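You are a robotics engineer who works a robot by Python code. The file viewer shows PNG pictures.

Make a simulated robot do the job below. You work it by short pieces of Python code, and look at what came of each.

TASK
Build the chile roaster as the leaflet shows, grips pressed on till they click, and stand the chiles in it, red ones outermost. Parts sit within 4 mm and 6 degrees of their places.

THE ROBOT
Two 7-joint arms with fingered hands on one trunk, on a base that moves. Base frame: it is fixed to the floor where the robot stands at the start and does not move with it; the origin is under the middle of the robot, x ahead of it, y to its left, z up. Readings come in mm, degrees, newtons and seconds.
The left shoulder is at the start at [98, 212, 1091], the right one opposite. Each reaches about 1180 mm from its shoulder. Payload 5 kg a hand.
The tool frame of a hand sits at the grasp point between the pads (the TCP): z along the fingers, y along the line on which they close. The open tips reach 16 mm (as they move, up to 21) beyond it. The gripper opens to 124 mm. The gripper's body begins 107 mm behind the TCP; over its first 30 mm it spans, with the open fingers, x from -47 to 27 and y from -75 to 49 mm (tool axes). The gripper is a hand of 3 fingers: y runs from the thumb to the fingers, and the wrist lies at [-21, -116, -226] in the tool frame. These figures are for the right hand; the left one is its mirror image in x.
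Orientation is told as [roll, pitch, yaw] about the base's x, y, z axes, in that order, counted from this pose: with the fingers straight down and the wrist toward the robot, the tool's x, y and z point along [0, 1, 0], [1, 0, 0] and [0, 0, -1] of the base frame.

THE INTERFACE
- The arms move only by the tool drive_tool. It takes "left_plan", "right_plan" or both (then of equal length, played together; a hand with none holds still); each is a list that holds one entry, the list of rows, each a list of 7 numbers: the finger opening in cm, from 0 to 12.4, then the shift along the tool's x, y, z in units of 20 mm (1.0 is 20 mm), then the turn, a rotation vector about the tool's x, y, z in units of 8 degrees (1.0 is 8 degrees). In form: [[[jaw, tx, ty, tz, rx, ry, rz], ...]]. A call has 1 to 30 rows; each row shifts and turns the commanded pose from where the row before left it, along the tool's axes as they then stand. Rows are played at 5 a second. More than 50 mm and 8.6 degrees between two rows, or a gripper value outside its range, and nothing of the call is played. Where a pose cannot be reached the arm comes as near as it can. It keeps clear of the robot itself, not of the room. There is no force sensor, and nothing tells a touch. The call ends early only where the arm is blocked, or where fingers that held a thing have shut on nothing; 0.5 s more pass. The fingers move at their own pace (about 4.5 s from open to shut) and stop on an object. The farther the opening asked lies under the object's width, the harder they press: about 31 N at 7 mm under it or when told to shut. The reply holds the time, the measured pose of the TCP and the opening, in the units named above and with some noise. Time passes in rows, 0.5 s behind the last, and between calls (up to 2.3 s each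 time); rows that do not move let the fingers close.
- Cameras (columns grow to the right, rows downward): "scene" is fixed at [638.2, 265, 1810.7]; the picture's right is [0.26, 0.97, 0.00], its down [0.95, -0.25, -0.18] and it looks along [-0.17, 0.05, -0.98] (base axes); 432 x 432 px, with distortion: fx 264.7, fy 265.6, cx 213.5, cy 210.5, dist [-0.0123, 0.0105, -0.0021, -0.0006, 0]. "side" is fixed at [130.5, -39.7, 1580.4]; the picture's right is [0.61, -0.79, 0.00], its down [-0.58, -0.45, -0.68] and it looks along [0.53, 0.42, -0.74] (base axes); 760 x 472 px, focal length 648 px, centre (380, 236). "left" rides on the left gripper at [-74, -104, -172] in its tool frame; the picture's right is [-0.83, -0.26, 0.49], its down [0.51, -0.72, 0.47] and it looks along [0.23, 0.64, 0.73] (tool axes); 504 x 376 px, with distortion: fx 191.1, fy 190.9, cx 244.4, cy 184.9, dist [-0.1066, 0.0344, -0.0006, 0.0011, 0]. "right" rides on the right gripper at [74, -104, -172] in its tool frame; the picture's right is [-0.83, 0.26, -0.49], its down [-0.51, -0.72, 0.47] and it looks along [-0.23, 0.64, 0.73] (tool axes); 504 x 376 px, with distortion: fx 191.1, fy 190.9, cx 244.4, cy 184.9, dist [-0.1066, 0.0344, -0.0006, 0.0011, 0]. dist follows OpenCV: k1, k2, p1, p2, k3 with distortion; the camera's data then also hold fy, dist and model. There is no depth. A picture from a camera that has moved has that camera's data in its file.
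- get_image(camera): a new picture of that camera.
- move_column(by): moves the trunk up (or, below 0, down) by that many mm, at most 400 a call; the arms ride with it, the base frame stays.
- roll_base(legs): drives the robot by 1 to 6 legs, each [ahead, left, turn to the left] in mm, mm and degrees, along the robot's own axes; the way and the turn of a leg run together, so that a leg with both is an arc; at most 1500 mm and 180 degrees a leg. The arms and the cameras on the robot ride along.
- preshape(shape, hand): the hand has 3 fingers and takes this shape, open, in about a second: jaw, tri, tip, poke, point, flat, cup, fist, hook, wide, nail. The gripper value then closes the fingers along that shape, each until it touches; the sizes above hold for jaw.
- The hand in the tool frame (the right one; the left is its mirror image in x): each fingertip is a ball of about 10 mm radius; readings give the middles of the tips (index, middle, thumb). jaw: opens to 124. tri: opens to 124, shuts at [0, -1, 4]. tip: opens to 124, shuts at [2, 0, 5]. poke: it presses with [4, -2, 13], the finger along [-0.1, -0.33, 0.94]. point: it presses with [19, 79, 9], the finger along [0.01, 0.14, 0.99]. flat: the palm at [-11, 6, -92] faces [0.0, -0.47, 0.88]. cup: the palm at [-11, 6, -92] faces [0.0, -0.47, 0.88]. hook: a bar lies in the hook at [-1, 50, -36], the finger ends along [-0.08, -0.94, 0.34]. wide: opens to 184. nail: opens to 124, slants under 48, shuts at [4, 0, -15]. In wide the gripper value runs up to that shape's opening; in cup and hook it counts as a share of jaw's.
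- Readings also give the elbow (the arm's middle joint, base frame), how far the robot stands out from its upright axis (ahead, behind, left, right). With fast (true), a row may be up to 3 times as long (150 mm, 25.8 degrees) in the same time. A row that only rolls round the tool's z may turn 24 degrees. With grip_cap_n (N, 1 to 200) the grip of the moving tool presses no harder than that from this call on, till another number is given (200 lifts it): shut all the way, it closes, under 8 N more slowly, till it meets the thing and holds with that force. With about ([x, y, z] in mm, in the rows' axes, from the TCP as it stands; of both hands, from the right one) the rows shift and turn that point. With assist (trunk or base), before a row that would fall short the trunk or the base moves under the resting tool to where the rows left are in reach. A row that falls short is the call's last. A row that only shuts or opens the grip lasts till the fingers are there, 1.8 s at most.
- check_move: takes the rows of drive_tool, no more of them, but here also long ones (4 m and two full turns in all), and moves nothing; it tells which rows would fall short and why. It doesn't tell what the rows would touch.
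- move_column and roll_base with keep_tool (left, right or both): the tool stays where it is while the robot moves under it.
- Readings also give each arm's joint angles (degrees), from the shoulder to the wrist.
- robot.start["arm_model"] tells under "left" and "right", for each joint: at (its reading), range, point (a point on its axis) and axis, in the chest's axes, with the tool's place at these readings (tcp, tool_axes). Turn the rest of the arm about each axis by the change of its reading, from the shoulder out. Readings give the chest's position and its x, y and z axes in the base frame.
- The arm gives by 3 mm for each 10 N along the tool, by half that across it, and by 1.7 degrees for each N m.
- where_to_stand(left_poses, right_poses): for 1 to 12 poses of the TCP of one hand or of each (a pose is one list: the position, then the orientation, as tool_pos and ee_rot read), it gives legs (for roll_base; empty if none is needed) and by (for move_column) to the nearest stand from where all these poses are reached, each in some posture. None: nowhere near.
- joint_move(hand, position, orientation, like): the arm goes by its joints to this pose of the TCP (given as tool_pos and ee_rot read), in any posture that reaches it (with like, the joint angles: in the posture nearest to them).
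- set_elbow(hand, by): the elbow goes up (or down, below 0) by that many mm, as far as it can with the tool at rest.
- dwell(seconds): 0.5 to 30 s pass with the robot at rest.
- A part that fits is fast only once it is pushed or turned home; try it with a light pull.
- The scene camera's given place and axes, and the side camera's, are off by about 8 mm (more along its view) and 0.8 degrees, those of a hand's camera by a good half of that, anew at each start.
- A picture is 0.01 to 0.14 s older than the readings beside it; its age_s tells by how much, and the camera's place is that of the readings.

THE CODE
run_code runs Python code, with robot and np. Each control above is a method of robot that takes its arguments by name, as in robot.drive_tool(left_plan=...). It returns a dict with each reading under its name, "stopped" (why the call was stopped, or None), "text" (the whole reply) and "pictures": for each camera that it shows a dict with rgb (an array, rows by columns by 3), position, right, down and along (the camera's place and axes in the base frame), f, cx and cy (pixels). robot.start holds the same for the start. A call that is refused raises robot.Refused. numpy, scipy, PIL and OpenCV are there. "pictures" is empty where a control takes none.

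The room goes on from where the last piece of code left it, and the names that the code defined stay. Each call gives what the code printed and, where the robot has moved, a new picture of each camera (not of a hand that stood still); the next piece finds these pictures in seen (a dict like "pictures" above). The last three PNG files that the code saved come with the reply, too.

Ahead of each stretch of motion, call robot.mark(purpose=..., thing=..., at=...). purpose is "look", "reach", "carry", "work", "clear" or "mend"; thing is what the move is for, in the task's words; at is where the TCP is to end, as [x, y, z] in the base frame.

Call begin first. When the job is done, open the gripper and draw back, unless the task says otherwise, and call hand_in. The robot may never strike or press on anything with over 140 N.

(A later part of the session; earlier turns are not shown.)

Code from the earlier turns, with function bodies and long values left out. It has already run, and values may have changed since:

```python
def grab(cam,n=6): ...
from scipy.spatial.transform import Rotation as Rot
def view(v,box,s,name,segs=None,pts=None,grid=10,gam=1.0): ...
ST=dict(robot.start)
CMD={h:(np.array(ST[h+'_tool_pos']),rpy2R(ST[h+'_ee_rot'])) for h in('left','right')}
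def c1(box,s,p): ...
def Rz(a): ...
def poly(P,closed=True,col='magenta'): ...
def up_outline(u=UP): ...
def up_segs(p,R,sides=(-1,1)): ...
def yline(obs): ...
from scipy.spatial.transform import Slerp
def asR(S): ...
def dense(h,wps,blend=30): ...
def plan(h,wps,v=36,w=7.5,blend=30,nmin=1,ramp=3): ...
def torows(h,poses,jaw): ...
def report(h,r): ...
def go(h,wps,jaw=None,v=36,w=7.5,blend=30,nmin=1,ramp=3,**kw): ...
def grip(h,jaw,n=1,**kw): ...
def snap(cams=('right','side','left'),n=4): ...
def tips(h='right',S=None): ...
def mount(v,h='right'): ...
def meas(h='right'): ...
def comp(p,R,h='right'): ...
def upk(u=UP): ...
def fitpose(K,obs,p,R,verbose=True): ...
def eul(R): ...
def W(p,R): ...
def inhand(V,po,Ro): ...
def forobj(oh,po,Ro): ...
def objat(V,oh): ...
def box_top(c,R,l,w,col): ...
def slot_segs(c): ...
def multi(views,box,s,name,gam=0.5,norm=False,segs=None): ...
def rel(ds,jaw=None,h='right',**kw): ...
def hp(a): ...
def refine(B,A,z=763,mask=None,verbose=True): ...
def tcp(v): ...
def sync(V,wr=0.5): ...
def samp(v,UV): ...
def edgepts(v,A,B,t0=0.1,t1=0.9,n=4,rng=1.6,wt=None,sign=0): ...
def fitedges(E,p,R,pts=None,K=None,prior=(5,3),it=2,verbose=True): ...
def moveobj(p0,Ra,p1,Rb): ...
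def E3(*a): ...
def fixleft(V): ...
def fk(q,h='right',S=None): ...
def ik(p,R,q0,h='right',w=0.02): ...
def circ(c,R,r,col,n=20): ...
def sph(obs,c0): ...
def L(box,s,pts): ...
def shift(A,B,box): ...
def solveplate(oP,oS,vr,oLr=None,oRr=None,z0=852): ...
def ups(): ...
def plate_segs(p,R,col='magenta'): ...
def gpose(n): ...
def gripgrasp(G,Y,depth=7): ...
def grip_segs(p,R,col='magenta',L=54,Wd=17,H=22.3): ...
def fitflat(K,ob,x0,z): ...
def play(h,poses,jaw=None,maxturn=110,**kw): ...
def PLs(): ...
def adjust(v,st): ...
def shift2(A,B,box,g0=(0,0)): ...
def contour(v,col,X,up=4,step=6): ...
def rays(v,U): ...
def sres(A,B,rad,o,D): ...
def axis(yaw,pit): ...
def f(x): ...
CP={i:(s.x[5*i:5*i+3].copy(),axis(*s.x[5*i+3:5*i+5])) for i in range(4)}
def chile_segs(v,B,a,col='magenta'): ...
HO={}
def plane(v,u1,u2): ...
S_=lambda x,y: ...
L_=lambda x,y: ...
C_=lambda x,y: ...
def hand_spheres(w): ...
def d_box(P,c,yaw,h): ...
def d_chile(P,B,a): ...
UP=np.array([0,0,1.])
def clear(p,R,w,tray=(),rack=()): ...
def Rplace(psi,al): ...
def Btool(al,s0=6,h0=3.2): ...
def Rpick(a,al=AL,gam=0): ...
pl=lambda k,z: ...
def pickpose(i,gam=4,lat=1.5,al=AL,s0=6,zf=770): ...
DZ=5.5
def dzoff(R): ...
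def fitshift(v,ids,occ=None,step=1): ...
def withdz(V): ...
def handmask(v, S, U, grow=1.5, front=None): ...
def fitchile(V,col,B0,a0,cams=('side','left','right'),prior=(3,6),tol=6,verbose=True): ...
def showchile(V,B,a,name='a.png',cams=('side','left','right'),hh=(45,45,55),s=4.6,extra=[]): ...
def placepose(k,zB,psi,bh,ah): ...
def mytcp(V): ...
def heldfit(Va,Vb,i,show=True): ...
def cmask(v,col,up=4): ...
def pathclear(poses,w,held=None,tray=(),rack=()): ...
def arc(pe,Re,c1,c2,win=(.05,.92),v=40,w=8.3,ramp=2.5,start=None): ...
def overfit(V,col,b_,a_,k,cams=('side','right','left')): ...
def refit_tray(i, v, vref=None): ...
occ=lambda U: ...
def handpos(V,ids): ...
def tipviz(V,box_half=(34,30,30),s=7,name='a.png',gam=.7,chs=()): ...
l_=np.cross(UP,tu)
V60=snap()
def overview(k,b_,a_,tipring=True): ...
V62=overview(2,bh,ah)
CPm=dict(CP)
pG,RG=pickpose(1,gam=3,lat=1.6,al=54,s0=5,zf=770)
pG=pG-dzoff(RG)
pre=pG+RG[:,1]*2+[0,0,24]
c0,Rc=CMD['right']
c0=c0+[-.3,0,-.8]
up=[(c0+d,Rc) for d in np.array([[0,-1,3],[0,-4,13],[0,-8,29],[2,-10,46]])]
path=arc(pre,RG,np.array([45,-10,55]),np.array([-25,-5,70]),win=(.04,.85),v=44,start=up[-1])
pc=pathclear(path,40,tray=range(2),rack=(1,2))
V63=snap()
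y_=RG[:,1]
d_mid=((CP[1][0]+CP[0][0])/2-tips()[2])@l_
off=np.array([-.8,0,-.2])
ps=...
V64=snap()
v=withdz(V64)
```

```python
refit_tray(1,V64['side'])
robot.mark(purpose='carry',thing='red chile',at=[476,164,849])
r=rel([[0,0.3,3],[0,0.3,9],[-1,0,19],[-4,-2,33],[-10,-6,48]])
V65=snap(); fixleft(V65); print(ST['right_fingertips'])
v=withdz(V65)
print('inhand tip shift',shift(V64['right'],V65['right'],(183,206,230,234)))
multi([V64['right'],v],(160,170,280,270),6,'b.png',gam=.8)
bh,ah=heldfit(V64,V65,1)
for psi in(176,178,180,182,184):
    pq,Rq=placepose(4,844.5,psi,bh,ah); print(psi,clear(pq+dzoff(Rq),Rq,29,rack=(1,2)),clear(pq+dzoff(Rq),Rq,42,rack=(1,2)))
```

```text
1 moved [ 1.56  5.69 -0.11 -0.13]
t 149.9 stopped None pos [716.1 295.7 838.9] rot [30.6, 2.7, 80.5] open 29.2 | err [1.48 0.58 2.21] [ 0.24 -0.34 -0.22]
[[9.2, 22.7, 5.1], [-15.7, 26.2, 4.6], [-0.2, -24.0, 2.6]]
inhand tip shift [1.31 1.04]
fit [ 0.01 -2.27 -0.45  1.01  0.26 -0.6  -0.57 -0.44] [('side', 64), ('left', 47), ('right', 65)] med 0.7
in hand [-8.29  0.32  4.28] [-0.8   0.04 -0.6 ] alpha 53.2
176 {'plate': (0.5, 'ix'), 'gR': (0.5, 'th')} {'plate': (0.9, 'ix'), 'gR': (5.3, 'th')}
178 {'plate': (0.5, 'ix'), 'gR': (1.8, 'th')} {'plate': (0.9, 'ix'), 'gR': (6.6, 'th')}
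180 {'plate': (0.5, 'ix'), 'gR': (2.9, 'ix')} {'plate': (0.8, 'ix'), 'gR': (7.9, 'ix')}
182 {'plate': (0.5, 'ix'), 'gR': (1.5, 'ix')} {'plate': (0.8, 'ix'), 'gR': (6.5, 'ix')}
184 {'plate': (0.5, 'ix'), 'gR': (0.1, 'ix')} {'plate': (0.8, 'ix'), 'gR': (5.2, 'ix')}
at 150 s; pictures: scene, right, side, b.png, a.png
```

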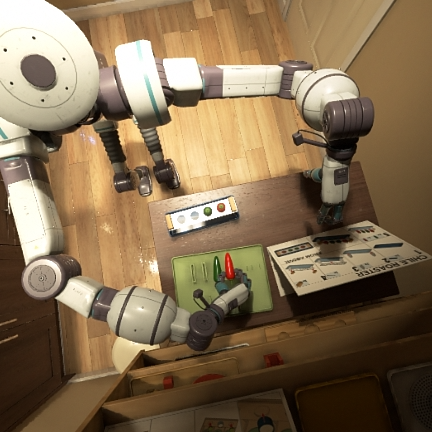

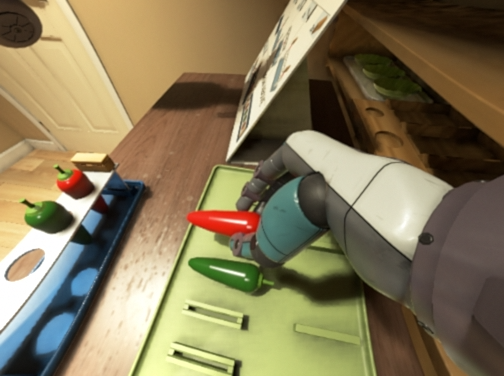

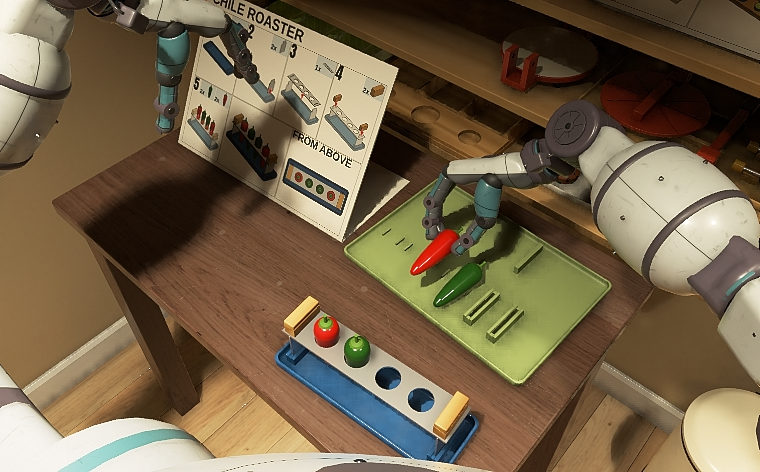

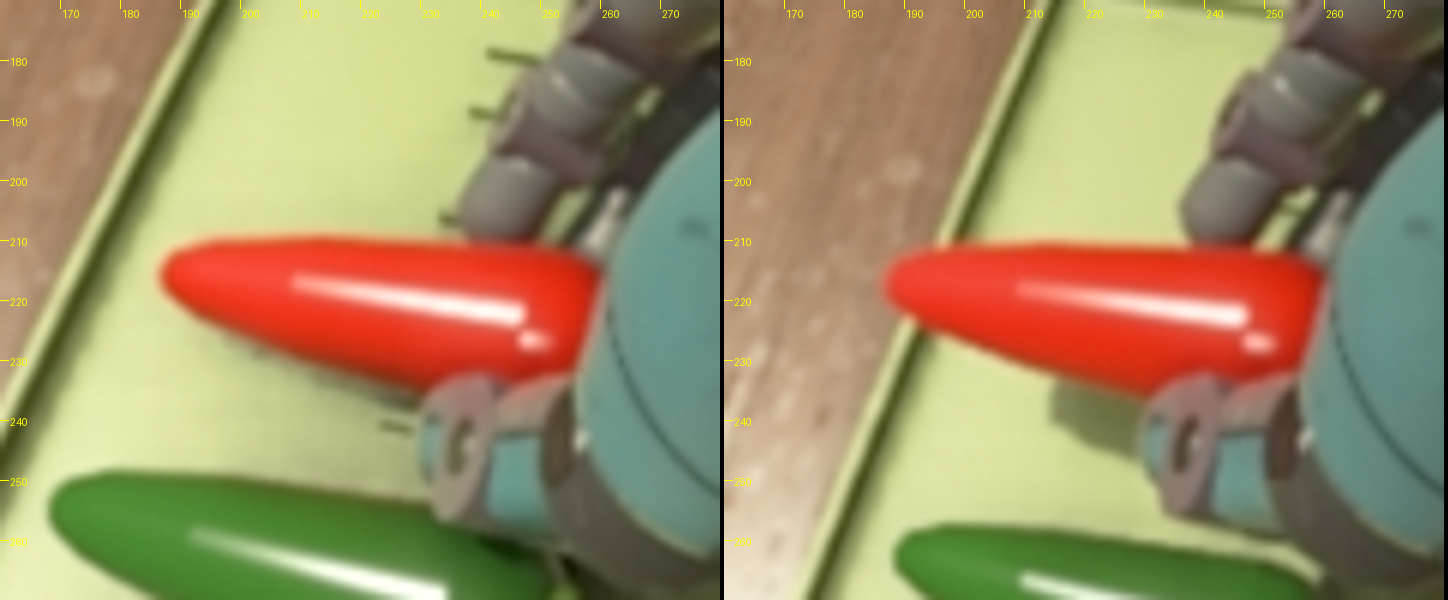

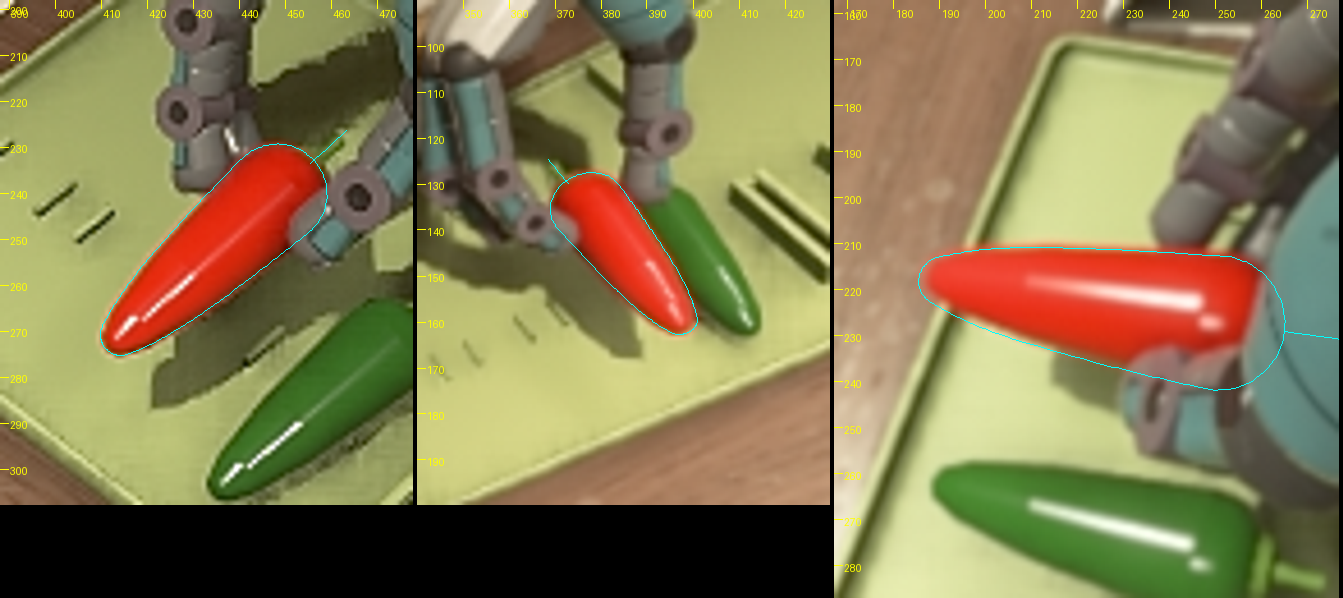

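```python
pF,RF=placepose(4,845,179.7,bh,ah)
pP,RPl=placepose(4,917,179.7,bh,ah)
path=arc(pP,RPl,np.array([-50,-40,85]),np.array([70,15,45]))
pc=pathclear(path,29,(bh,ah),tray=range(1),rack=(1,2)); print(len(path),pc,pathclear([(pF+UP*z,RF) for z in range(0,70,5)],29,rack=(1,2)))
assert min(x[0] for x in pc.values())>8
robot.mark(purpose='carry',thing='red chile',at=[float(x) for x in pF])
r=play('right',path,20,maxturn=135)
V66=overview(4,bh,ah); print(ST['right_elbow'])
```

```text
18 {'chile-plate': (10.8, '', 17), 'chile-gR': (26.6, '', 17)} {'plate': (1.0, 'ix', 0), 'gR': (3.1, 'th', 0)}
t 153.9 stopped None pos [476.3 162.3 919.3] rot [-53.3, -2.3, 179.6] open 29.9 | err [ 0.67 -0.31  0.88] [ 0.17  0.04 -0.11]
B-hole [ 0.44 -0.04 95.28] axis [ 0. -0.  1.] fingers [[7.9, 21.8, 4.3], [-14.4, 24.6, 5.2], [-0.2, -24.0, 2.6]] [905.78 923.22 911.44]
[498.4, -412.7, 917.7]
at 154 s; pictures: scene, right, side, a.png, b.png
```

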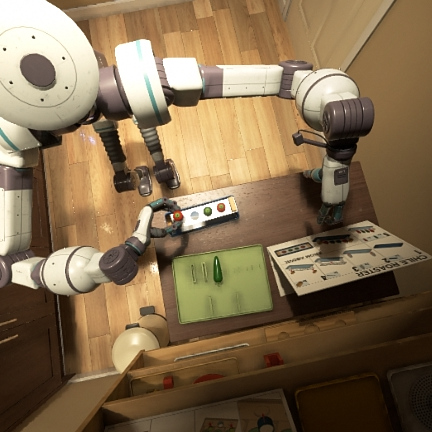

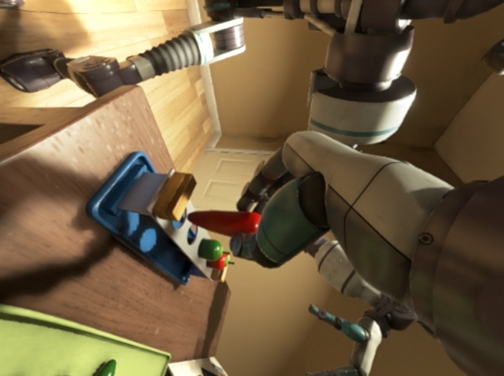

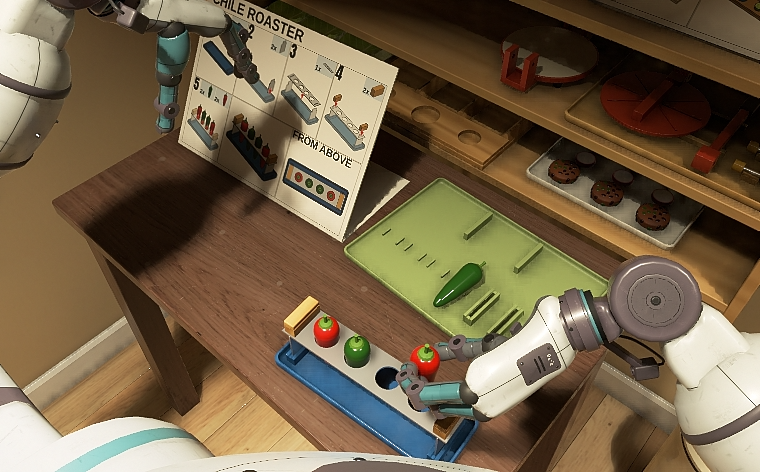

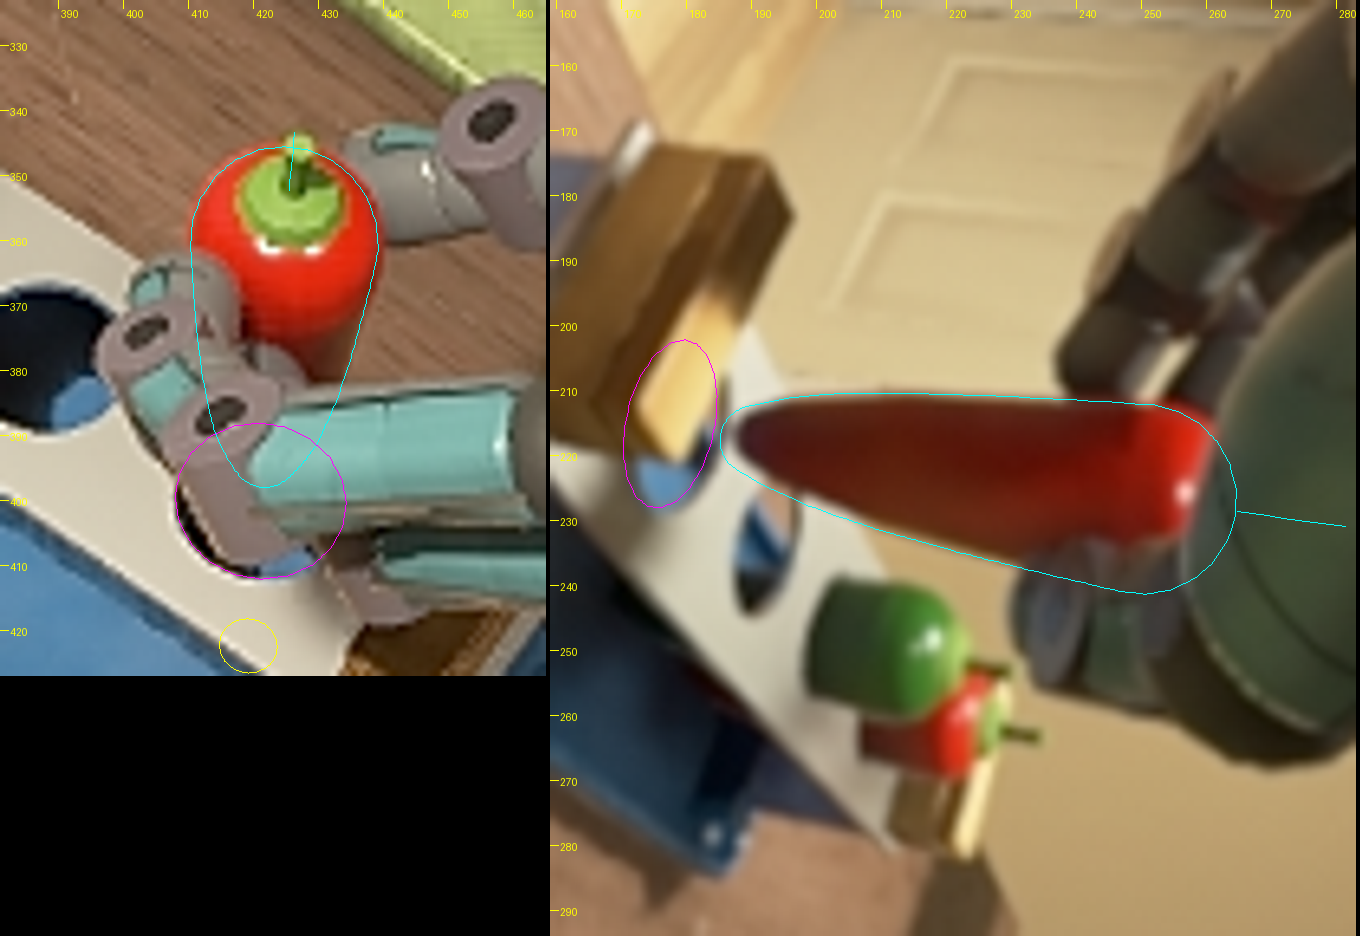

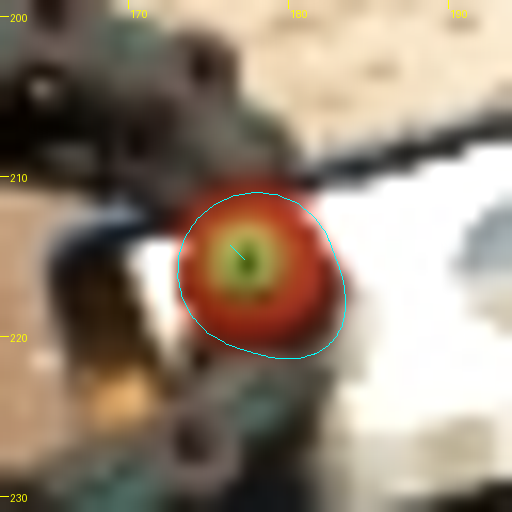

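```python
ah2=Rot.from_rotvec([0,-np.radians(1.5),0]).apply(ah); print(np.degrees(np.arccos(-ah[2])),np.degrees(np.arccos(-ah2[2])))
assert ah2[2]<ah[2]
pF,RF=placepose(4,844.6,179.7,bh,ah2); pF=pF+[-.8,0.1,0]
c0,Rc=CMD['right']; sl=Slerp([0,1],Rot.from_matrix([Rc,RF]))
ps=[(np.r_[c0[:2]+(pF-c0)[:2]*min(1,t*1.8),c0[2]+(pF-c0)[2]*t],sl(min(1,t*1.8)).as_matrix()) for t in(.11,.33,.57,.76,.88,.96,1)]
r=play('right',ps,20); ah=ah2
V67=overview(4,bh,ah)
print('frame',shift(V65['side'],V67['side'],(282,295,315,335)))
```

```text
53.16320347969385 51.66506662650065
t 155.6 stopped None pos [474.9 162.8 847.8] rot [-51.8, -2.3, 179.5] open 29.9 | err [0.06 0.19 1.55] [ 0.17  0.04 -0.21]
B-hole [-0.96  0.04 22.9 ] axis [ 0. -0.  1.] fingers [[7.9, 21.8, 4.3], [-14.7, 25.1, 4.2], [-0.2, -24.0, 2.6]] [834.31 852.25 839.89]
frame [-0.01  0.  ]
at 156 s; pictures: scene, right, side, a.png, b.png
```

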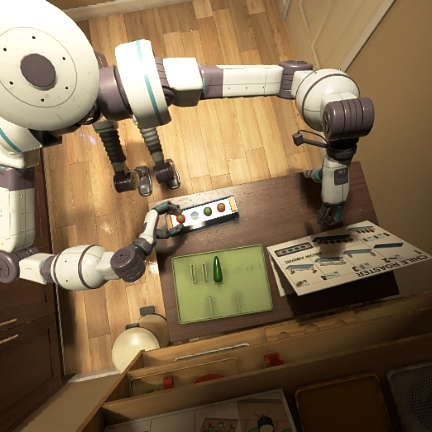

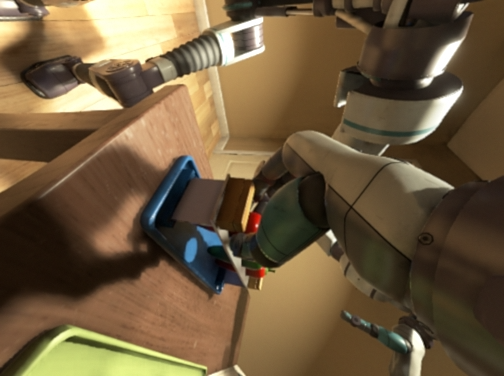

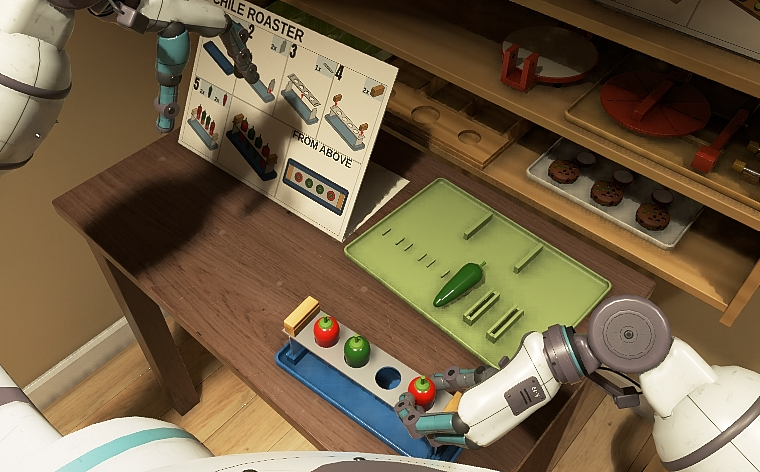

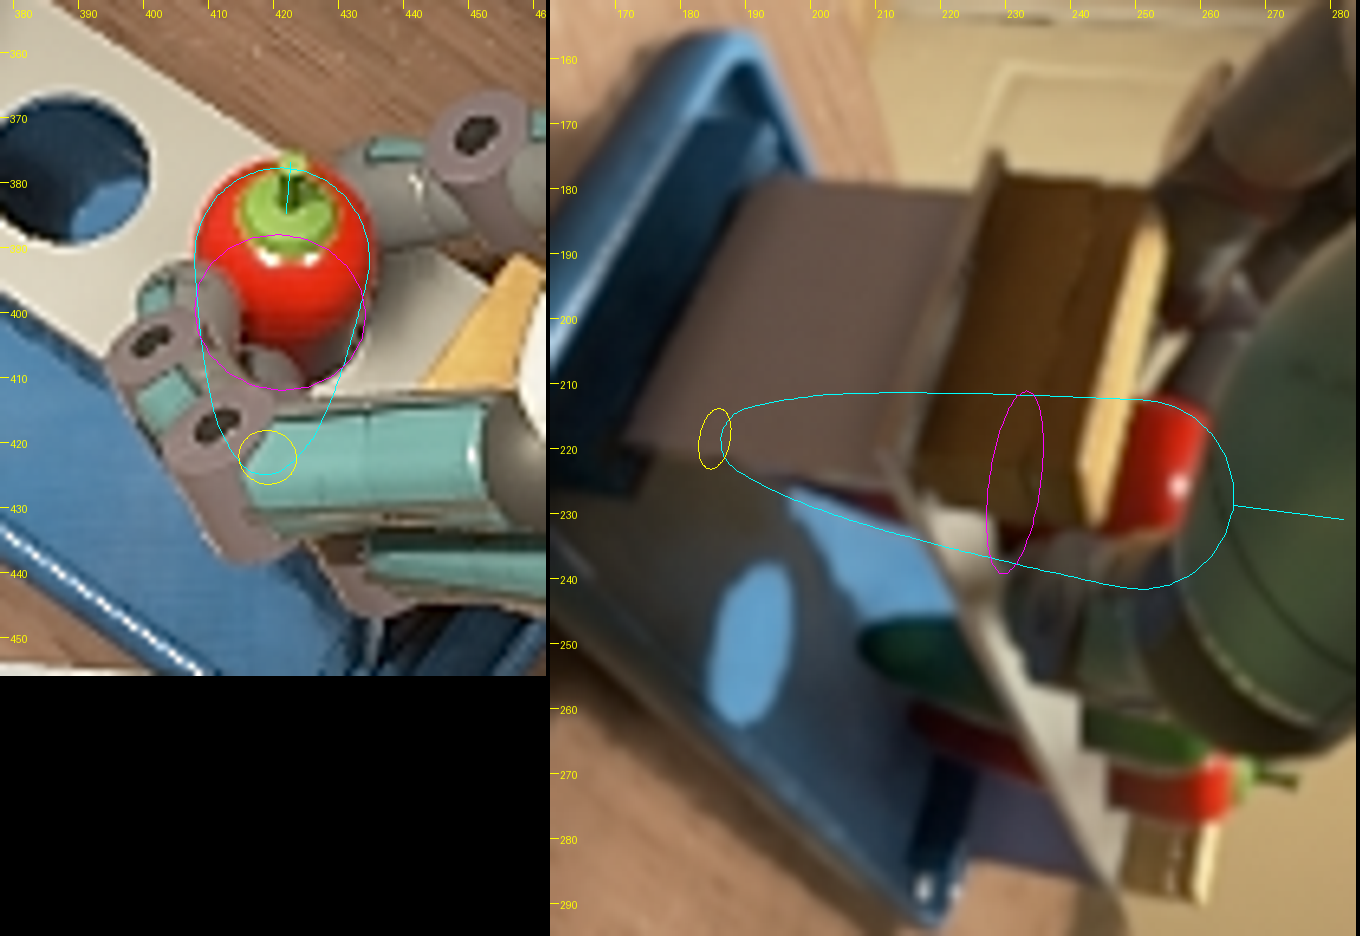

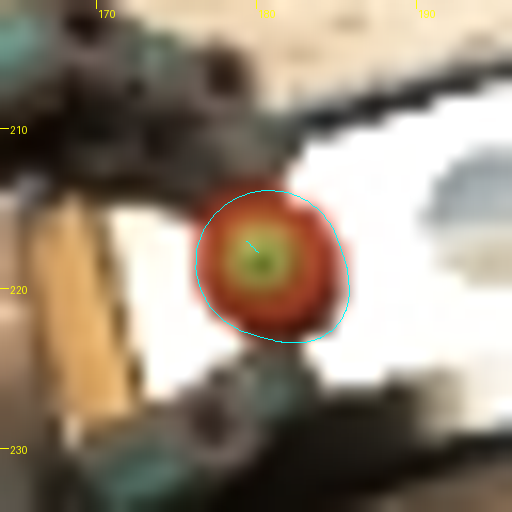

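```python
refit_tray(0,V67['side'])
pG,RG=pickpose(0,gam=0,lat=0,al=56,s0=5,zf=770.3)
pG=pG-dzoff(RG); pre=pG+RG[:,1]*1+[0,0,24]
print(pathclear([(pG+RG[:,1]*1,RG)],39,tray=range(1)))
c0,Rc=CMD['right']; c0=c0+[0,0,-.9]
up=[(c0+d,Rc) for d in np.array([[0,0,3],[0,-1,13],[0,-5,29],[1,-9,47]])]
path=arc(pre,RG,np.array([35,-15,60]),np.array([-25,-5,70]),win=(.05,.85),v=44,start=up[-1])
pc=pathclear(path,40,tray=range(1),rack=(1,2,4)); pu=pathclear(up,44,rack=(1,2,4)); print(len(path),pc,pu)
assert min(x[0] for x in pc.values())>8 and min(x[0] for x in pu.values())>1.5
robot.mark(purpose='clear',thing='red chile',at=[float(x) for x in up[-1][0]])
r=play('right',[(c0,Rc)]*3,[29,37,45])
r=play('right',up,45)
robot.mark(purpose='reach',thing='green chile',at=[float(x) for x in pG])
r=play('right',path,39,maxturn=135)
V68=snap(); fixleft(V68); withdz(V68)
tipviz(V68,chs=[CP[0]]); print(ST['right_fingertips'],ST['right_joint angles'],ST['right_elbow'])
view(V68['side'],(270,285,490,470),5,'b.png',gam=.8,segs=sum([chile_segs(V68['side'],np.r_[HO[k][:2],843.5],UP,'cyan') for k in(1,2,4)],[]))
```

```text
0 moved [-0.43  0.81 -3.16  0.06]
{'floor': (1.3, 'md', 0), 'rib1': (12.5, 'md', 0), 'hold': (3.6, 'th', 0), 'c0': (2.3, 'th', 0)}
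18 {'h4': (18.1, 'ix', 2), 'c0': (10.5, 'md', 17), 'hold': (22.2, 'th', 17)} {'plate': (3.6, 'ix', 0), 'gR': (9.3, 'th', 0), 'h4': (6.2, 'th', 0)}
t 157.4 stopped None pos [474.4 162.7 846. ] rot [-51.8, -2.2, 179.5] open 45.8 | err [-0.44  0.09  0.65] [ 0.17 -0.06 -0.21]
t 158.7 stopped None pos [475.  154.3 892.4] rot [-51.7, -2.1, 179.6] open 45.7 | err [-0.84  0.69  0.05] [ 0.07 -0.16 -0.1 ]
t 162.7 stopped None pos [720.7 251.6 811.7] rot [29.0, -0.5, 80.2] open 39.4 | err [1.38 1.17 0.23] [0.51 0.01 0.06]
[[9.0, 29.0, 5.4], [-16.0, 28.7, 4.2], [0.4, -29.8, 2.9]] [119.2, 8.5, -91.1, 67.8, 125.9, -61.2, -23.4] [572.8, -246.3, 1035.8]
at 163 s; pictures: scene, right, side, a.png, b.png
```

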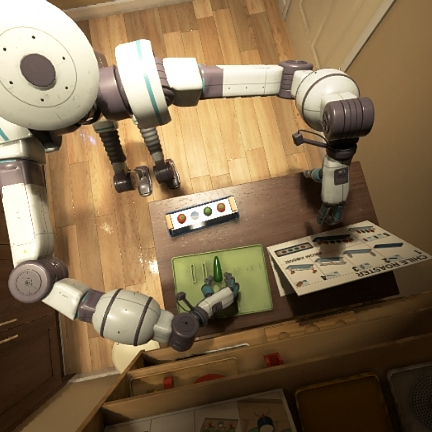

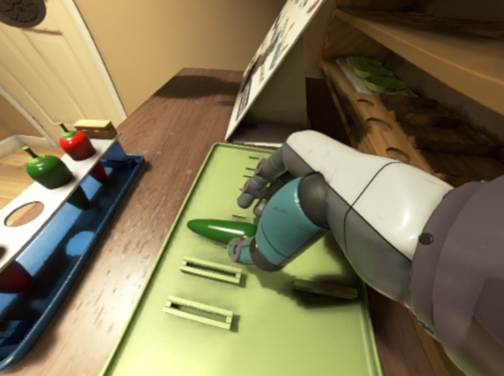

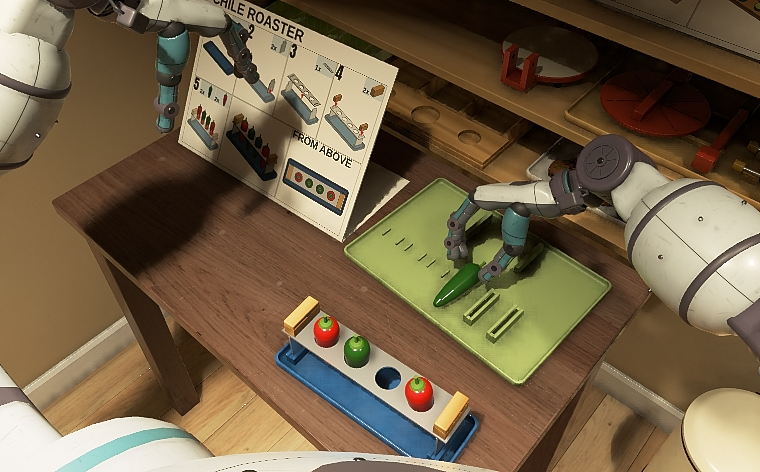

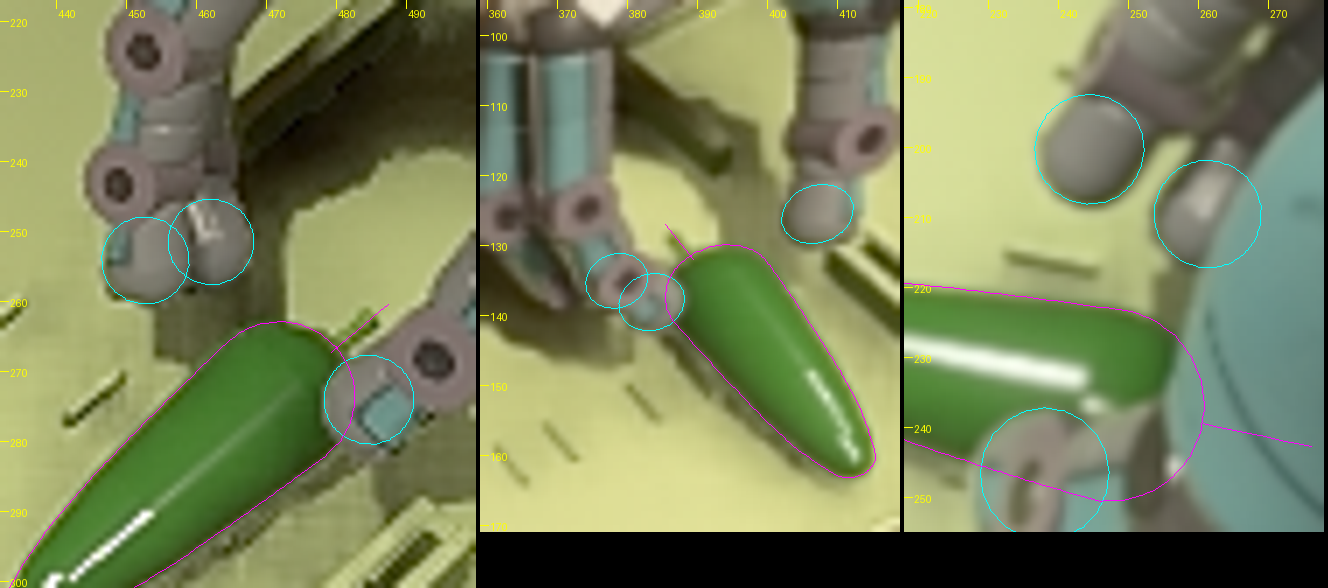

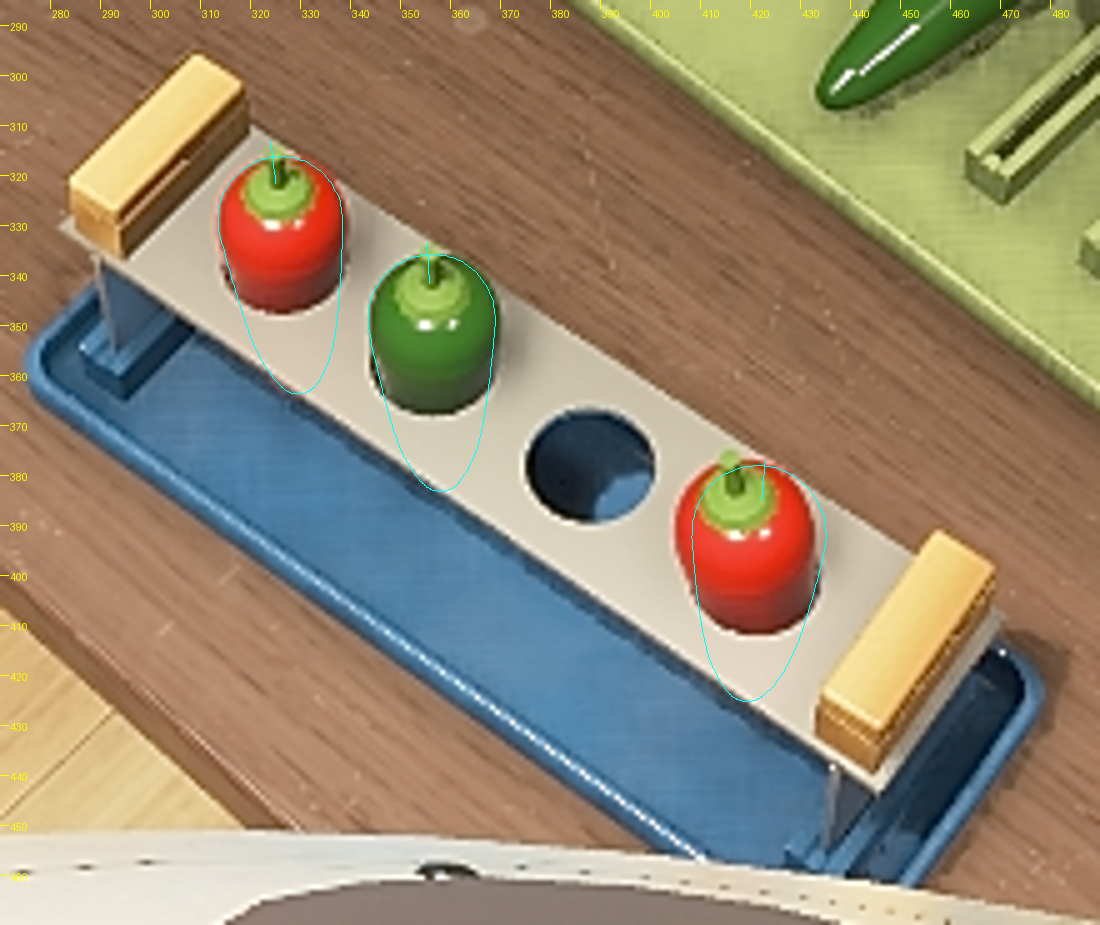

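```python
V68['scene']=grab('scene',3)
NOM=lambda v,ks:sum([chile_segs(v,np.r_[HO[k][:2],843.5],UP,'cyan')+circ(np.r_[HO[k][:2],760],np.eye(3),6,'yellow') for k in ks],[])
view(V68['right'],(0,110,150,330),5,'a.png',gam=.6,segs=NOM(V68['right'],(1,2,4)))
view(V68['scene'],(165,190,240,240),16,'b.png',gam=1.1,segs=NOM(V68['scene'],(1,2,4)))
multi([V67['right'],V65['right']],[(190,225,285,300),(10,155,120,275)],7,'c.png',gam=.5,segs=[NOM(V67['right'],(1,2)),NOM(V65['right'],(1,2))])
```

```text
at 163 s; pictures: a.png, b.png, c.png
```

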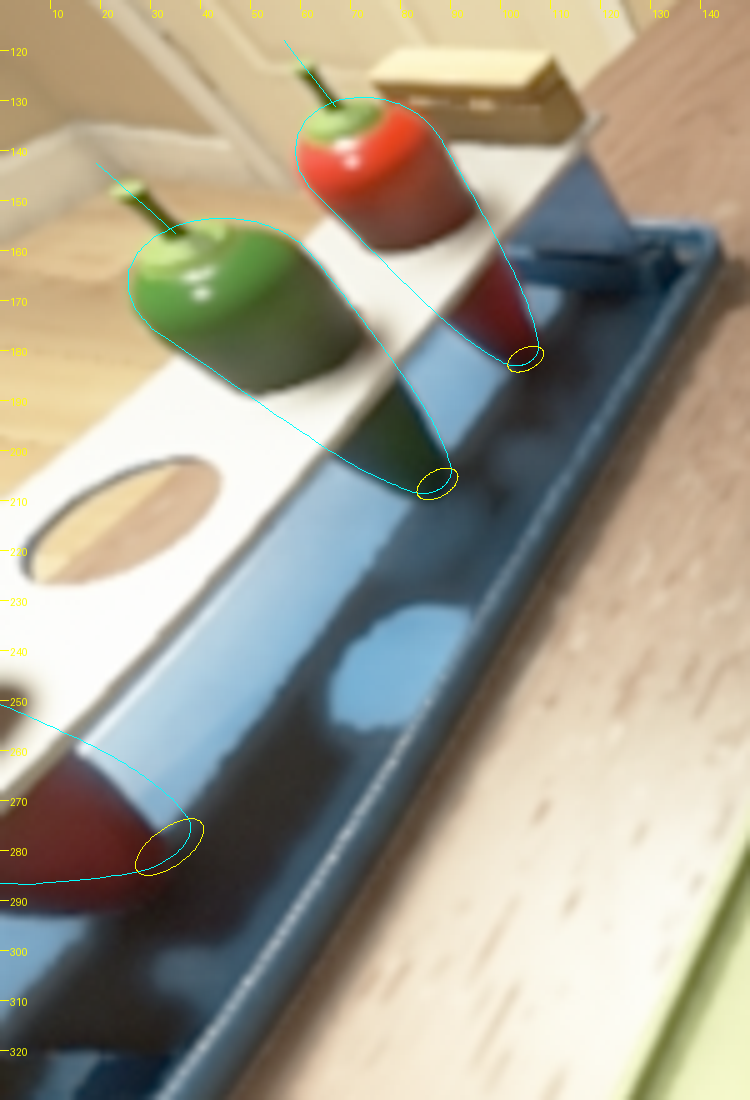

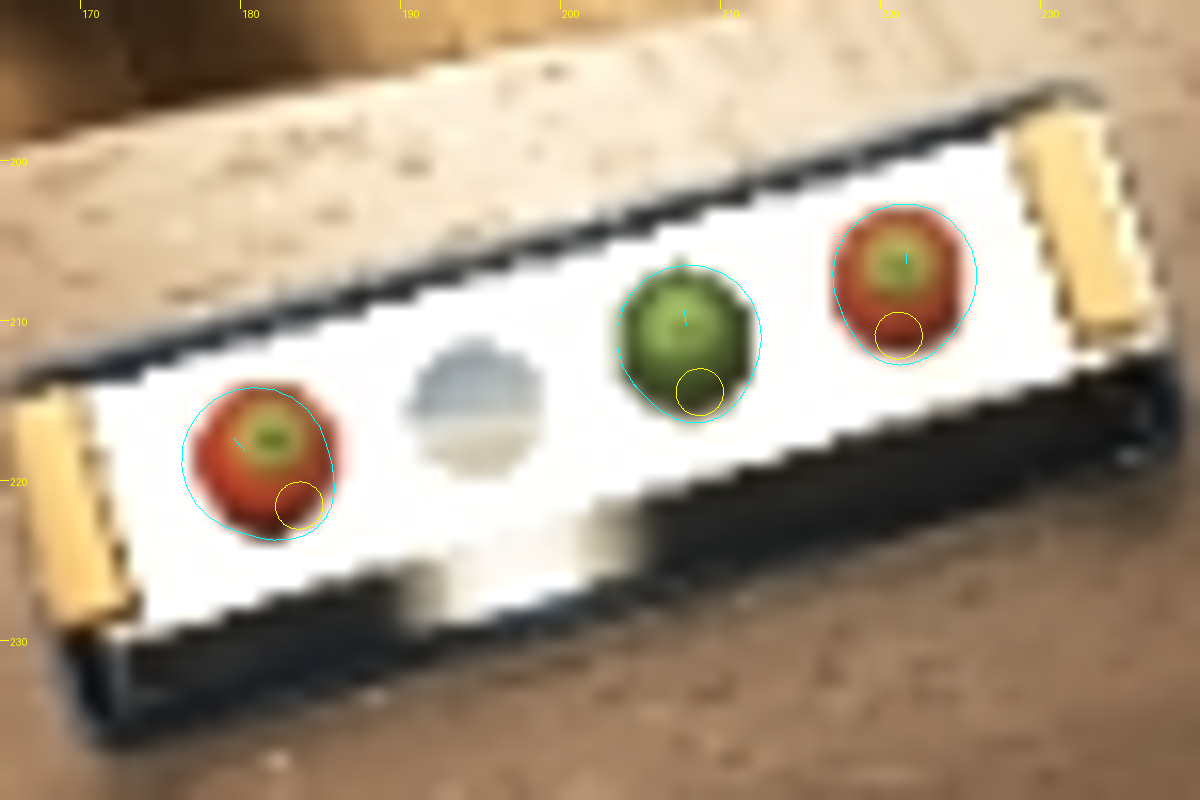

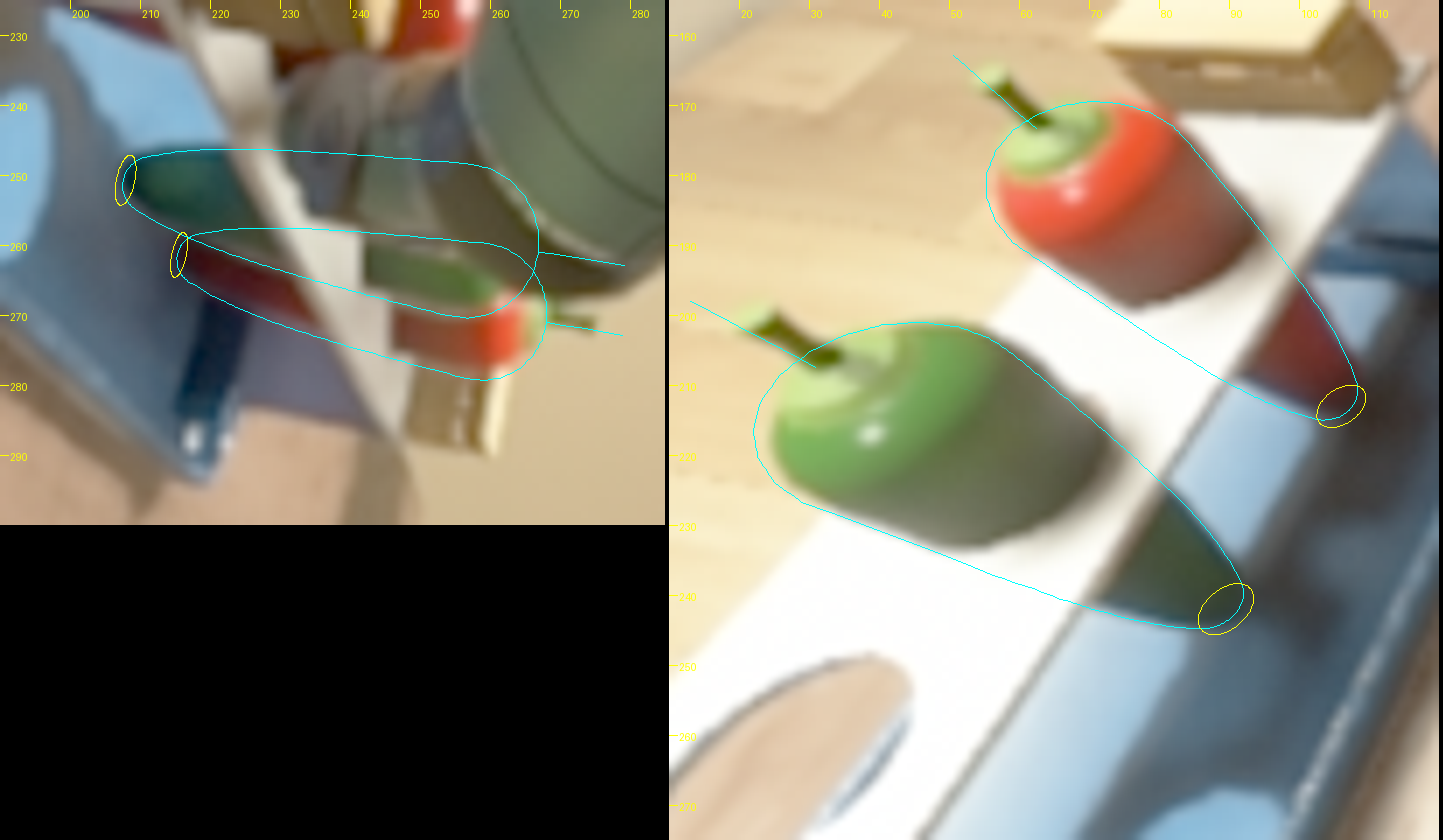

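```python
y_=RG[:,1]
off=np.array([-.2,-.6,-.6])
ps=[pG+off+y_*1+UP*20,pG+off+y_*1+UP*12,pG+off+y_*1+UP*5,pG+off+y_*.8+UP*1.2,pG+off+y_*.3]
r=play('right',[(q,RG) for q in ps],[39,39,39,39,35],grip_cap_n=10)
r=play('right',[(pG+off,RG)]*3,[20,20,20],grip_cap_n=10)
V69=snap(); fixleft(V69); v=withdz(V69)
print(ST['right_fingertips']); refit_tray(0,V69['side'])
assert 26<ST['right_opening']<34
robot.mark(purpose='carry',thing='green chile',at=[475,216,848])
r=rel([[0,0,3],[0,0,9],[-1,0,19],[-4,-1,33],[-10,-3,48]])
V70=snap(); fixleft(V70); print(ST['right_fingertips'])
v=withdz(V70)
print('inhand tip shift',shift(V69['right'],V70['right'],(180,206,230,234)))
multi([V69['right'],v],(160,170,280,270),6,'b.png',gam=.8)
bh,ah=heldfit(V69,V70,0)
for psi in(176,180,184):
    pq,Rq=placepose(3,843.5,psi,bh,ah); print(psi,clear(pq+dzoff(Rq),Rq,29,rack=(1,2,4)))
```

```text
t 164.1 stopped None pos [719.8 249.5 788.5] rot [28.9, -0.4, 80.0] open 35.6 | err [0.8  0.35 1.63] [ 0.39 -0.07 -0.14]
t 165.4 stopped None pos [720.7 249.2 788.3] rot [29.0, -0.4, 80.3] open 29.8 | err [1.75 0.35 1.43] [0.41 0.03 0.16]
[[8.2, 23.3, 4.3], [-16.1, 24.3, 5.0], [-0.7, -25.5, 3.3]]
0 moved [-0.03  2.3   0.01  0.08]
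t 166.9 stopped None pos [709.7 247.5 836.6] rot [28.9, -0.4, 80.3] open 29.8 | err [0.75 1.65 1.73] [ 0.39 -0.07  0.16]
[[8.2, 23.3, 4.3], [-16.1, 24.3, 5.0], [-0.7, -25.5, 3.3]]
inhand tip shift [0.11 0.06]
fit [-0.03 -0.34  0.95  1.02 -0.    0.57  0.13 -0.19] [('side', 68), ('left', 48), ('right', 62)] med 0.47
in hand [-4.79 -0.46  2.96] [-0.82  0.05 -0.57] alpha 55.0
176 {'plate': (1.7, 'ix'), 'gR': (19.4, 'th'), 'h2': (22.9, 'md'), 'h4': (13.3, 'th')}
180 {'plate': (1.7, 'ix'), 'gR': (21.8, 'th'), 'h2': (24.6, 'md'), 'h4': (16.5, 'th')}
184 {'plate': (1.7, 'ix'), 'gR': (24.2, 'ix'), 'h4': (15.5, 'ix')}
at 167 s; pictures: scene, right, side, b.png, a.png
```

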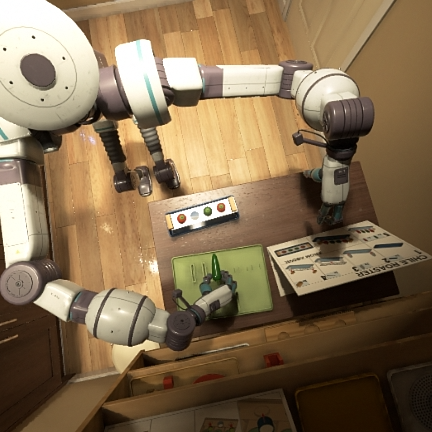

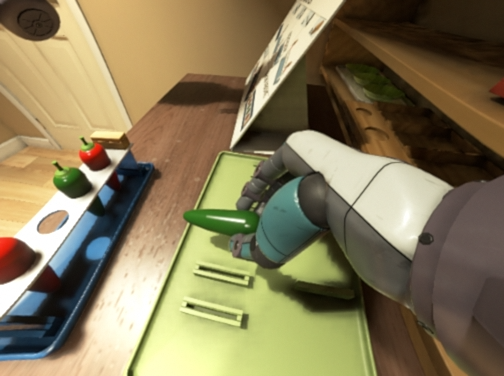

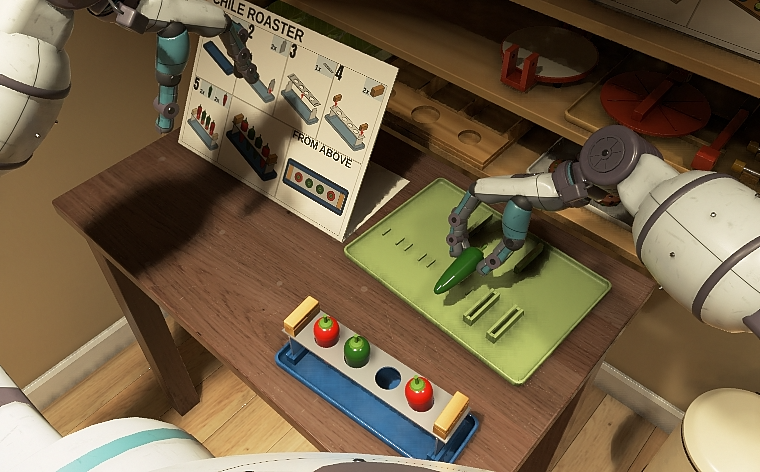

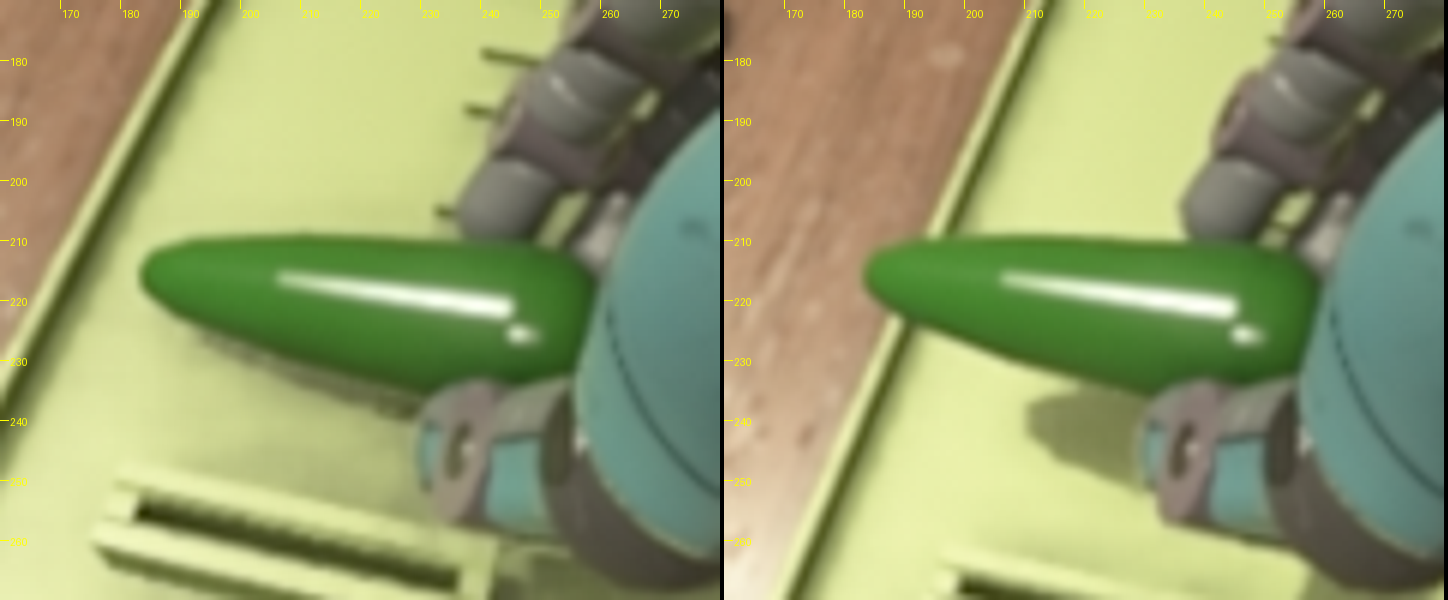

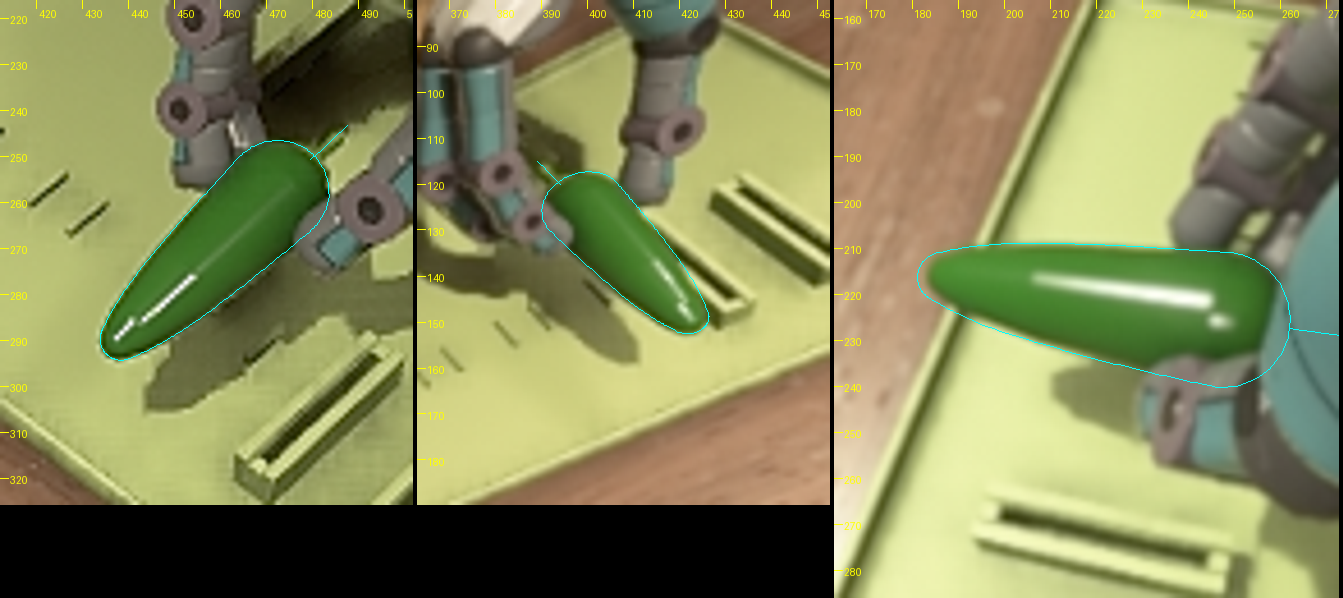

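```python
bh=bh+ah*0.7
pF,RF=placepose(3,843.5,181,bh,ah)
pP,RPl=placepose(3,917,181,bh,ah)
path=arc(pP,RPl,np.array([-50,-25,85]),np.array([70,0,50]))
pc=pathclear(path,29,(bh,ah),rack=(1,2,4)); print(len(path),pc,pathclear([(pF+UP*z,RF) for z in range(0,70,5)],29,rack=(1,2,4)))
assert min(x[0] for x in pc.values())>8
robot.mark(purpose='carry',thing='green chile',at=[float(x) for x in pF])
r=play('right',path,20,maxturn=135)
V71=overview(3,bh,ah); print(ST['right_elbow'])
```

```text
18 {'chile-plate': (10.8, '', 17), 'chile-h2': (26.3, '', 17), 'chile-h4': (26.3, '', 17)} {'plate': (1.0, 'ix', 0), 'gR': (21.9, 'th', 0), 'h2': (24.9, 'md', 0), 'h4': (17.1, 'th', 0)}
t 170.8 stopped None pos [474.8 219.2 921.9] rot [-55.2, -3.1, -178.9] open 29.5 | err [0.81 1.25 2.29] [0.3  0.06 0.08]
B-hole [-0.19  0.96 95.93] axis [ 0.   -0.01  1.  ] fingers [[8.9, 22.3, 5.0], [-14.5, 24.4, 4.5], [0.2, -26.3, 3.0]] [907.46 927.04 913.1 ]
[516.4, -359.7, 907.1]
at 171 s; pictures: scene, right, side, a.png, b.png
```

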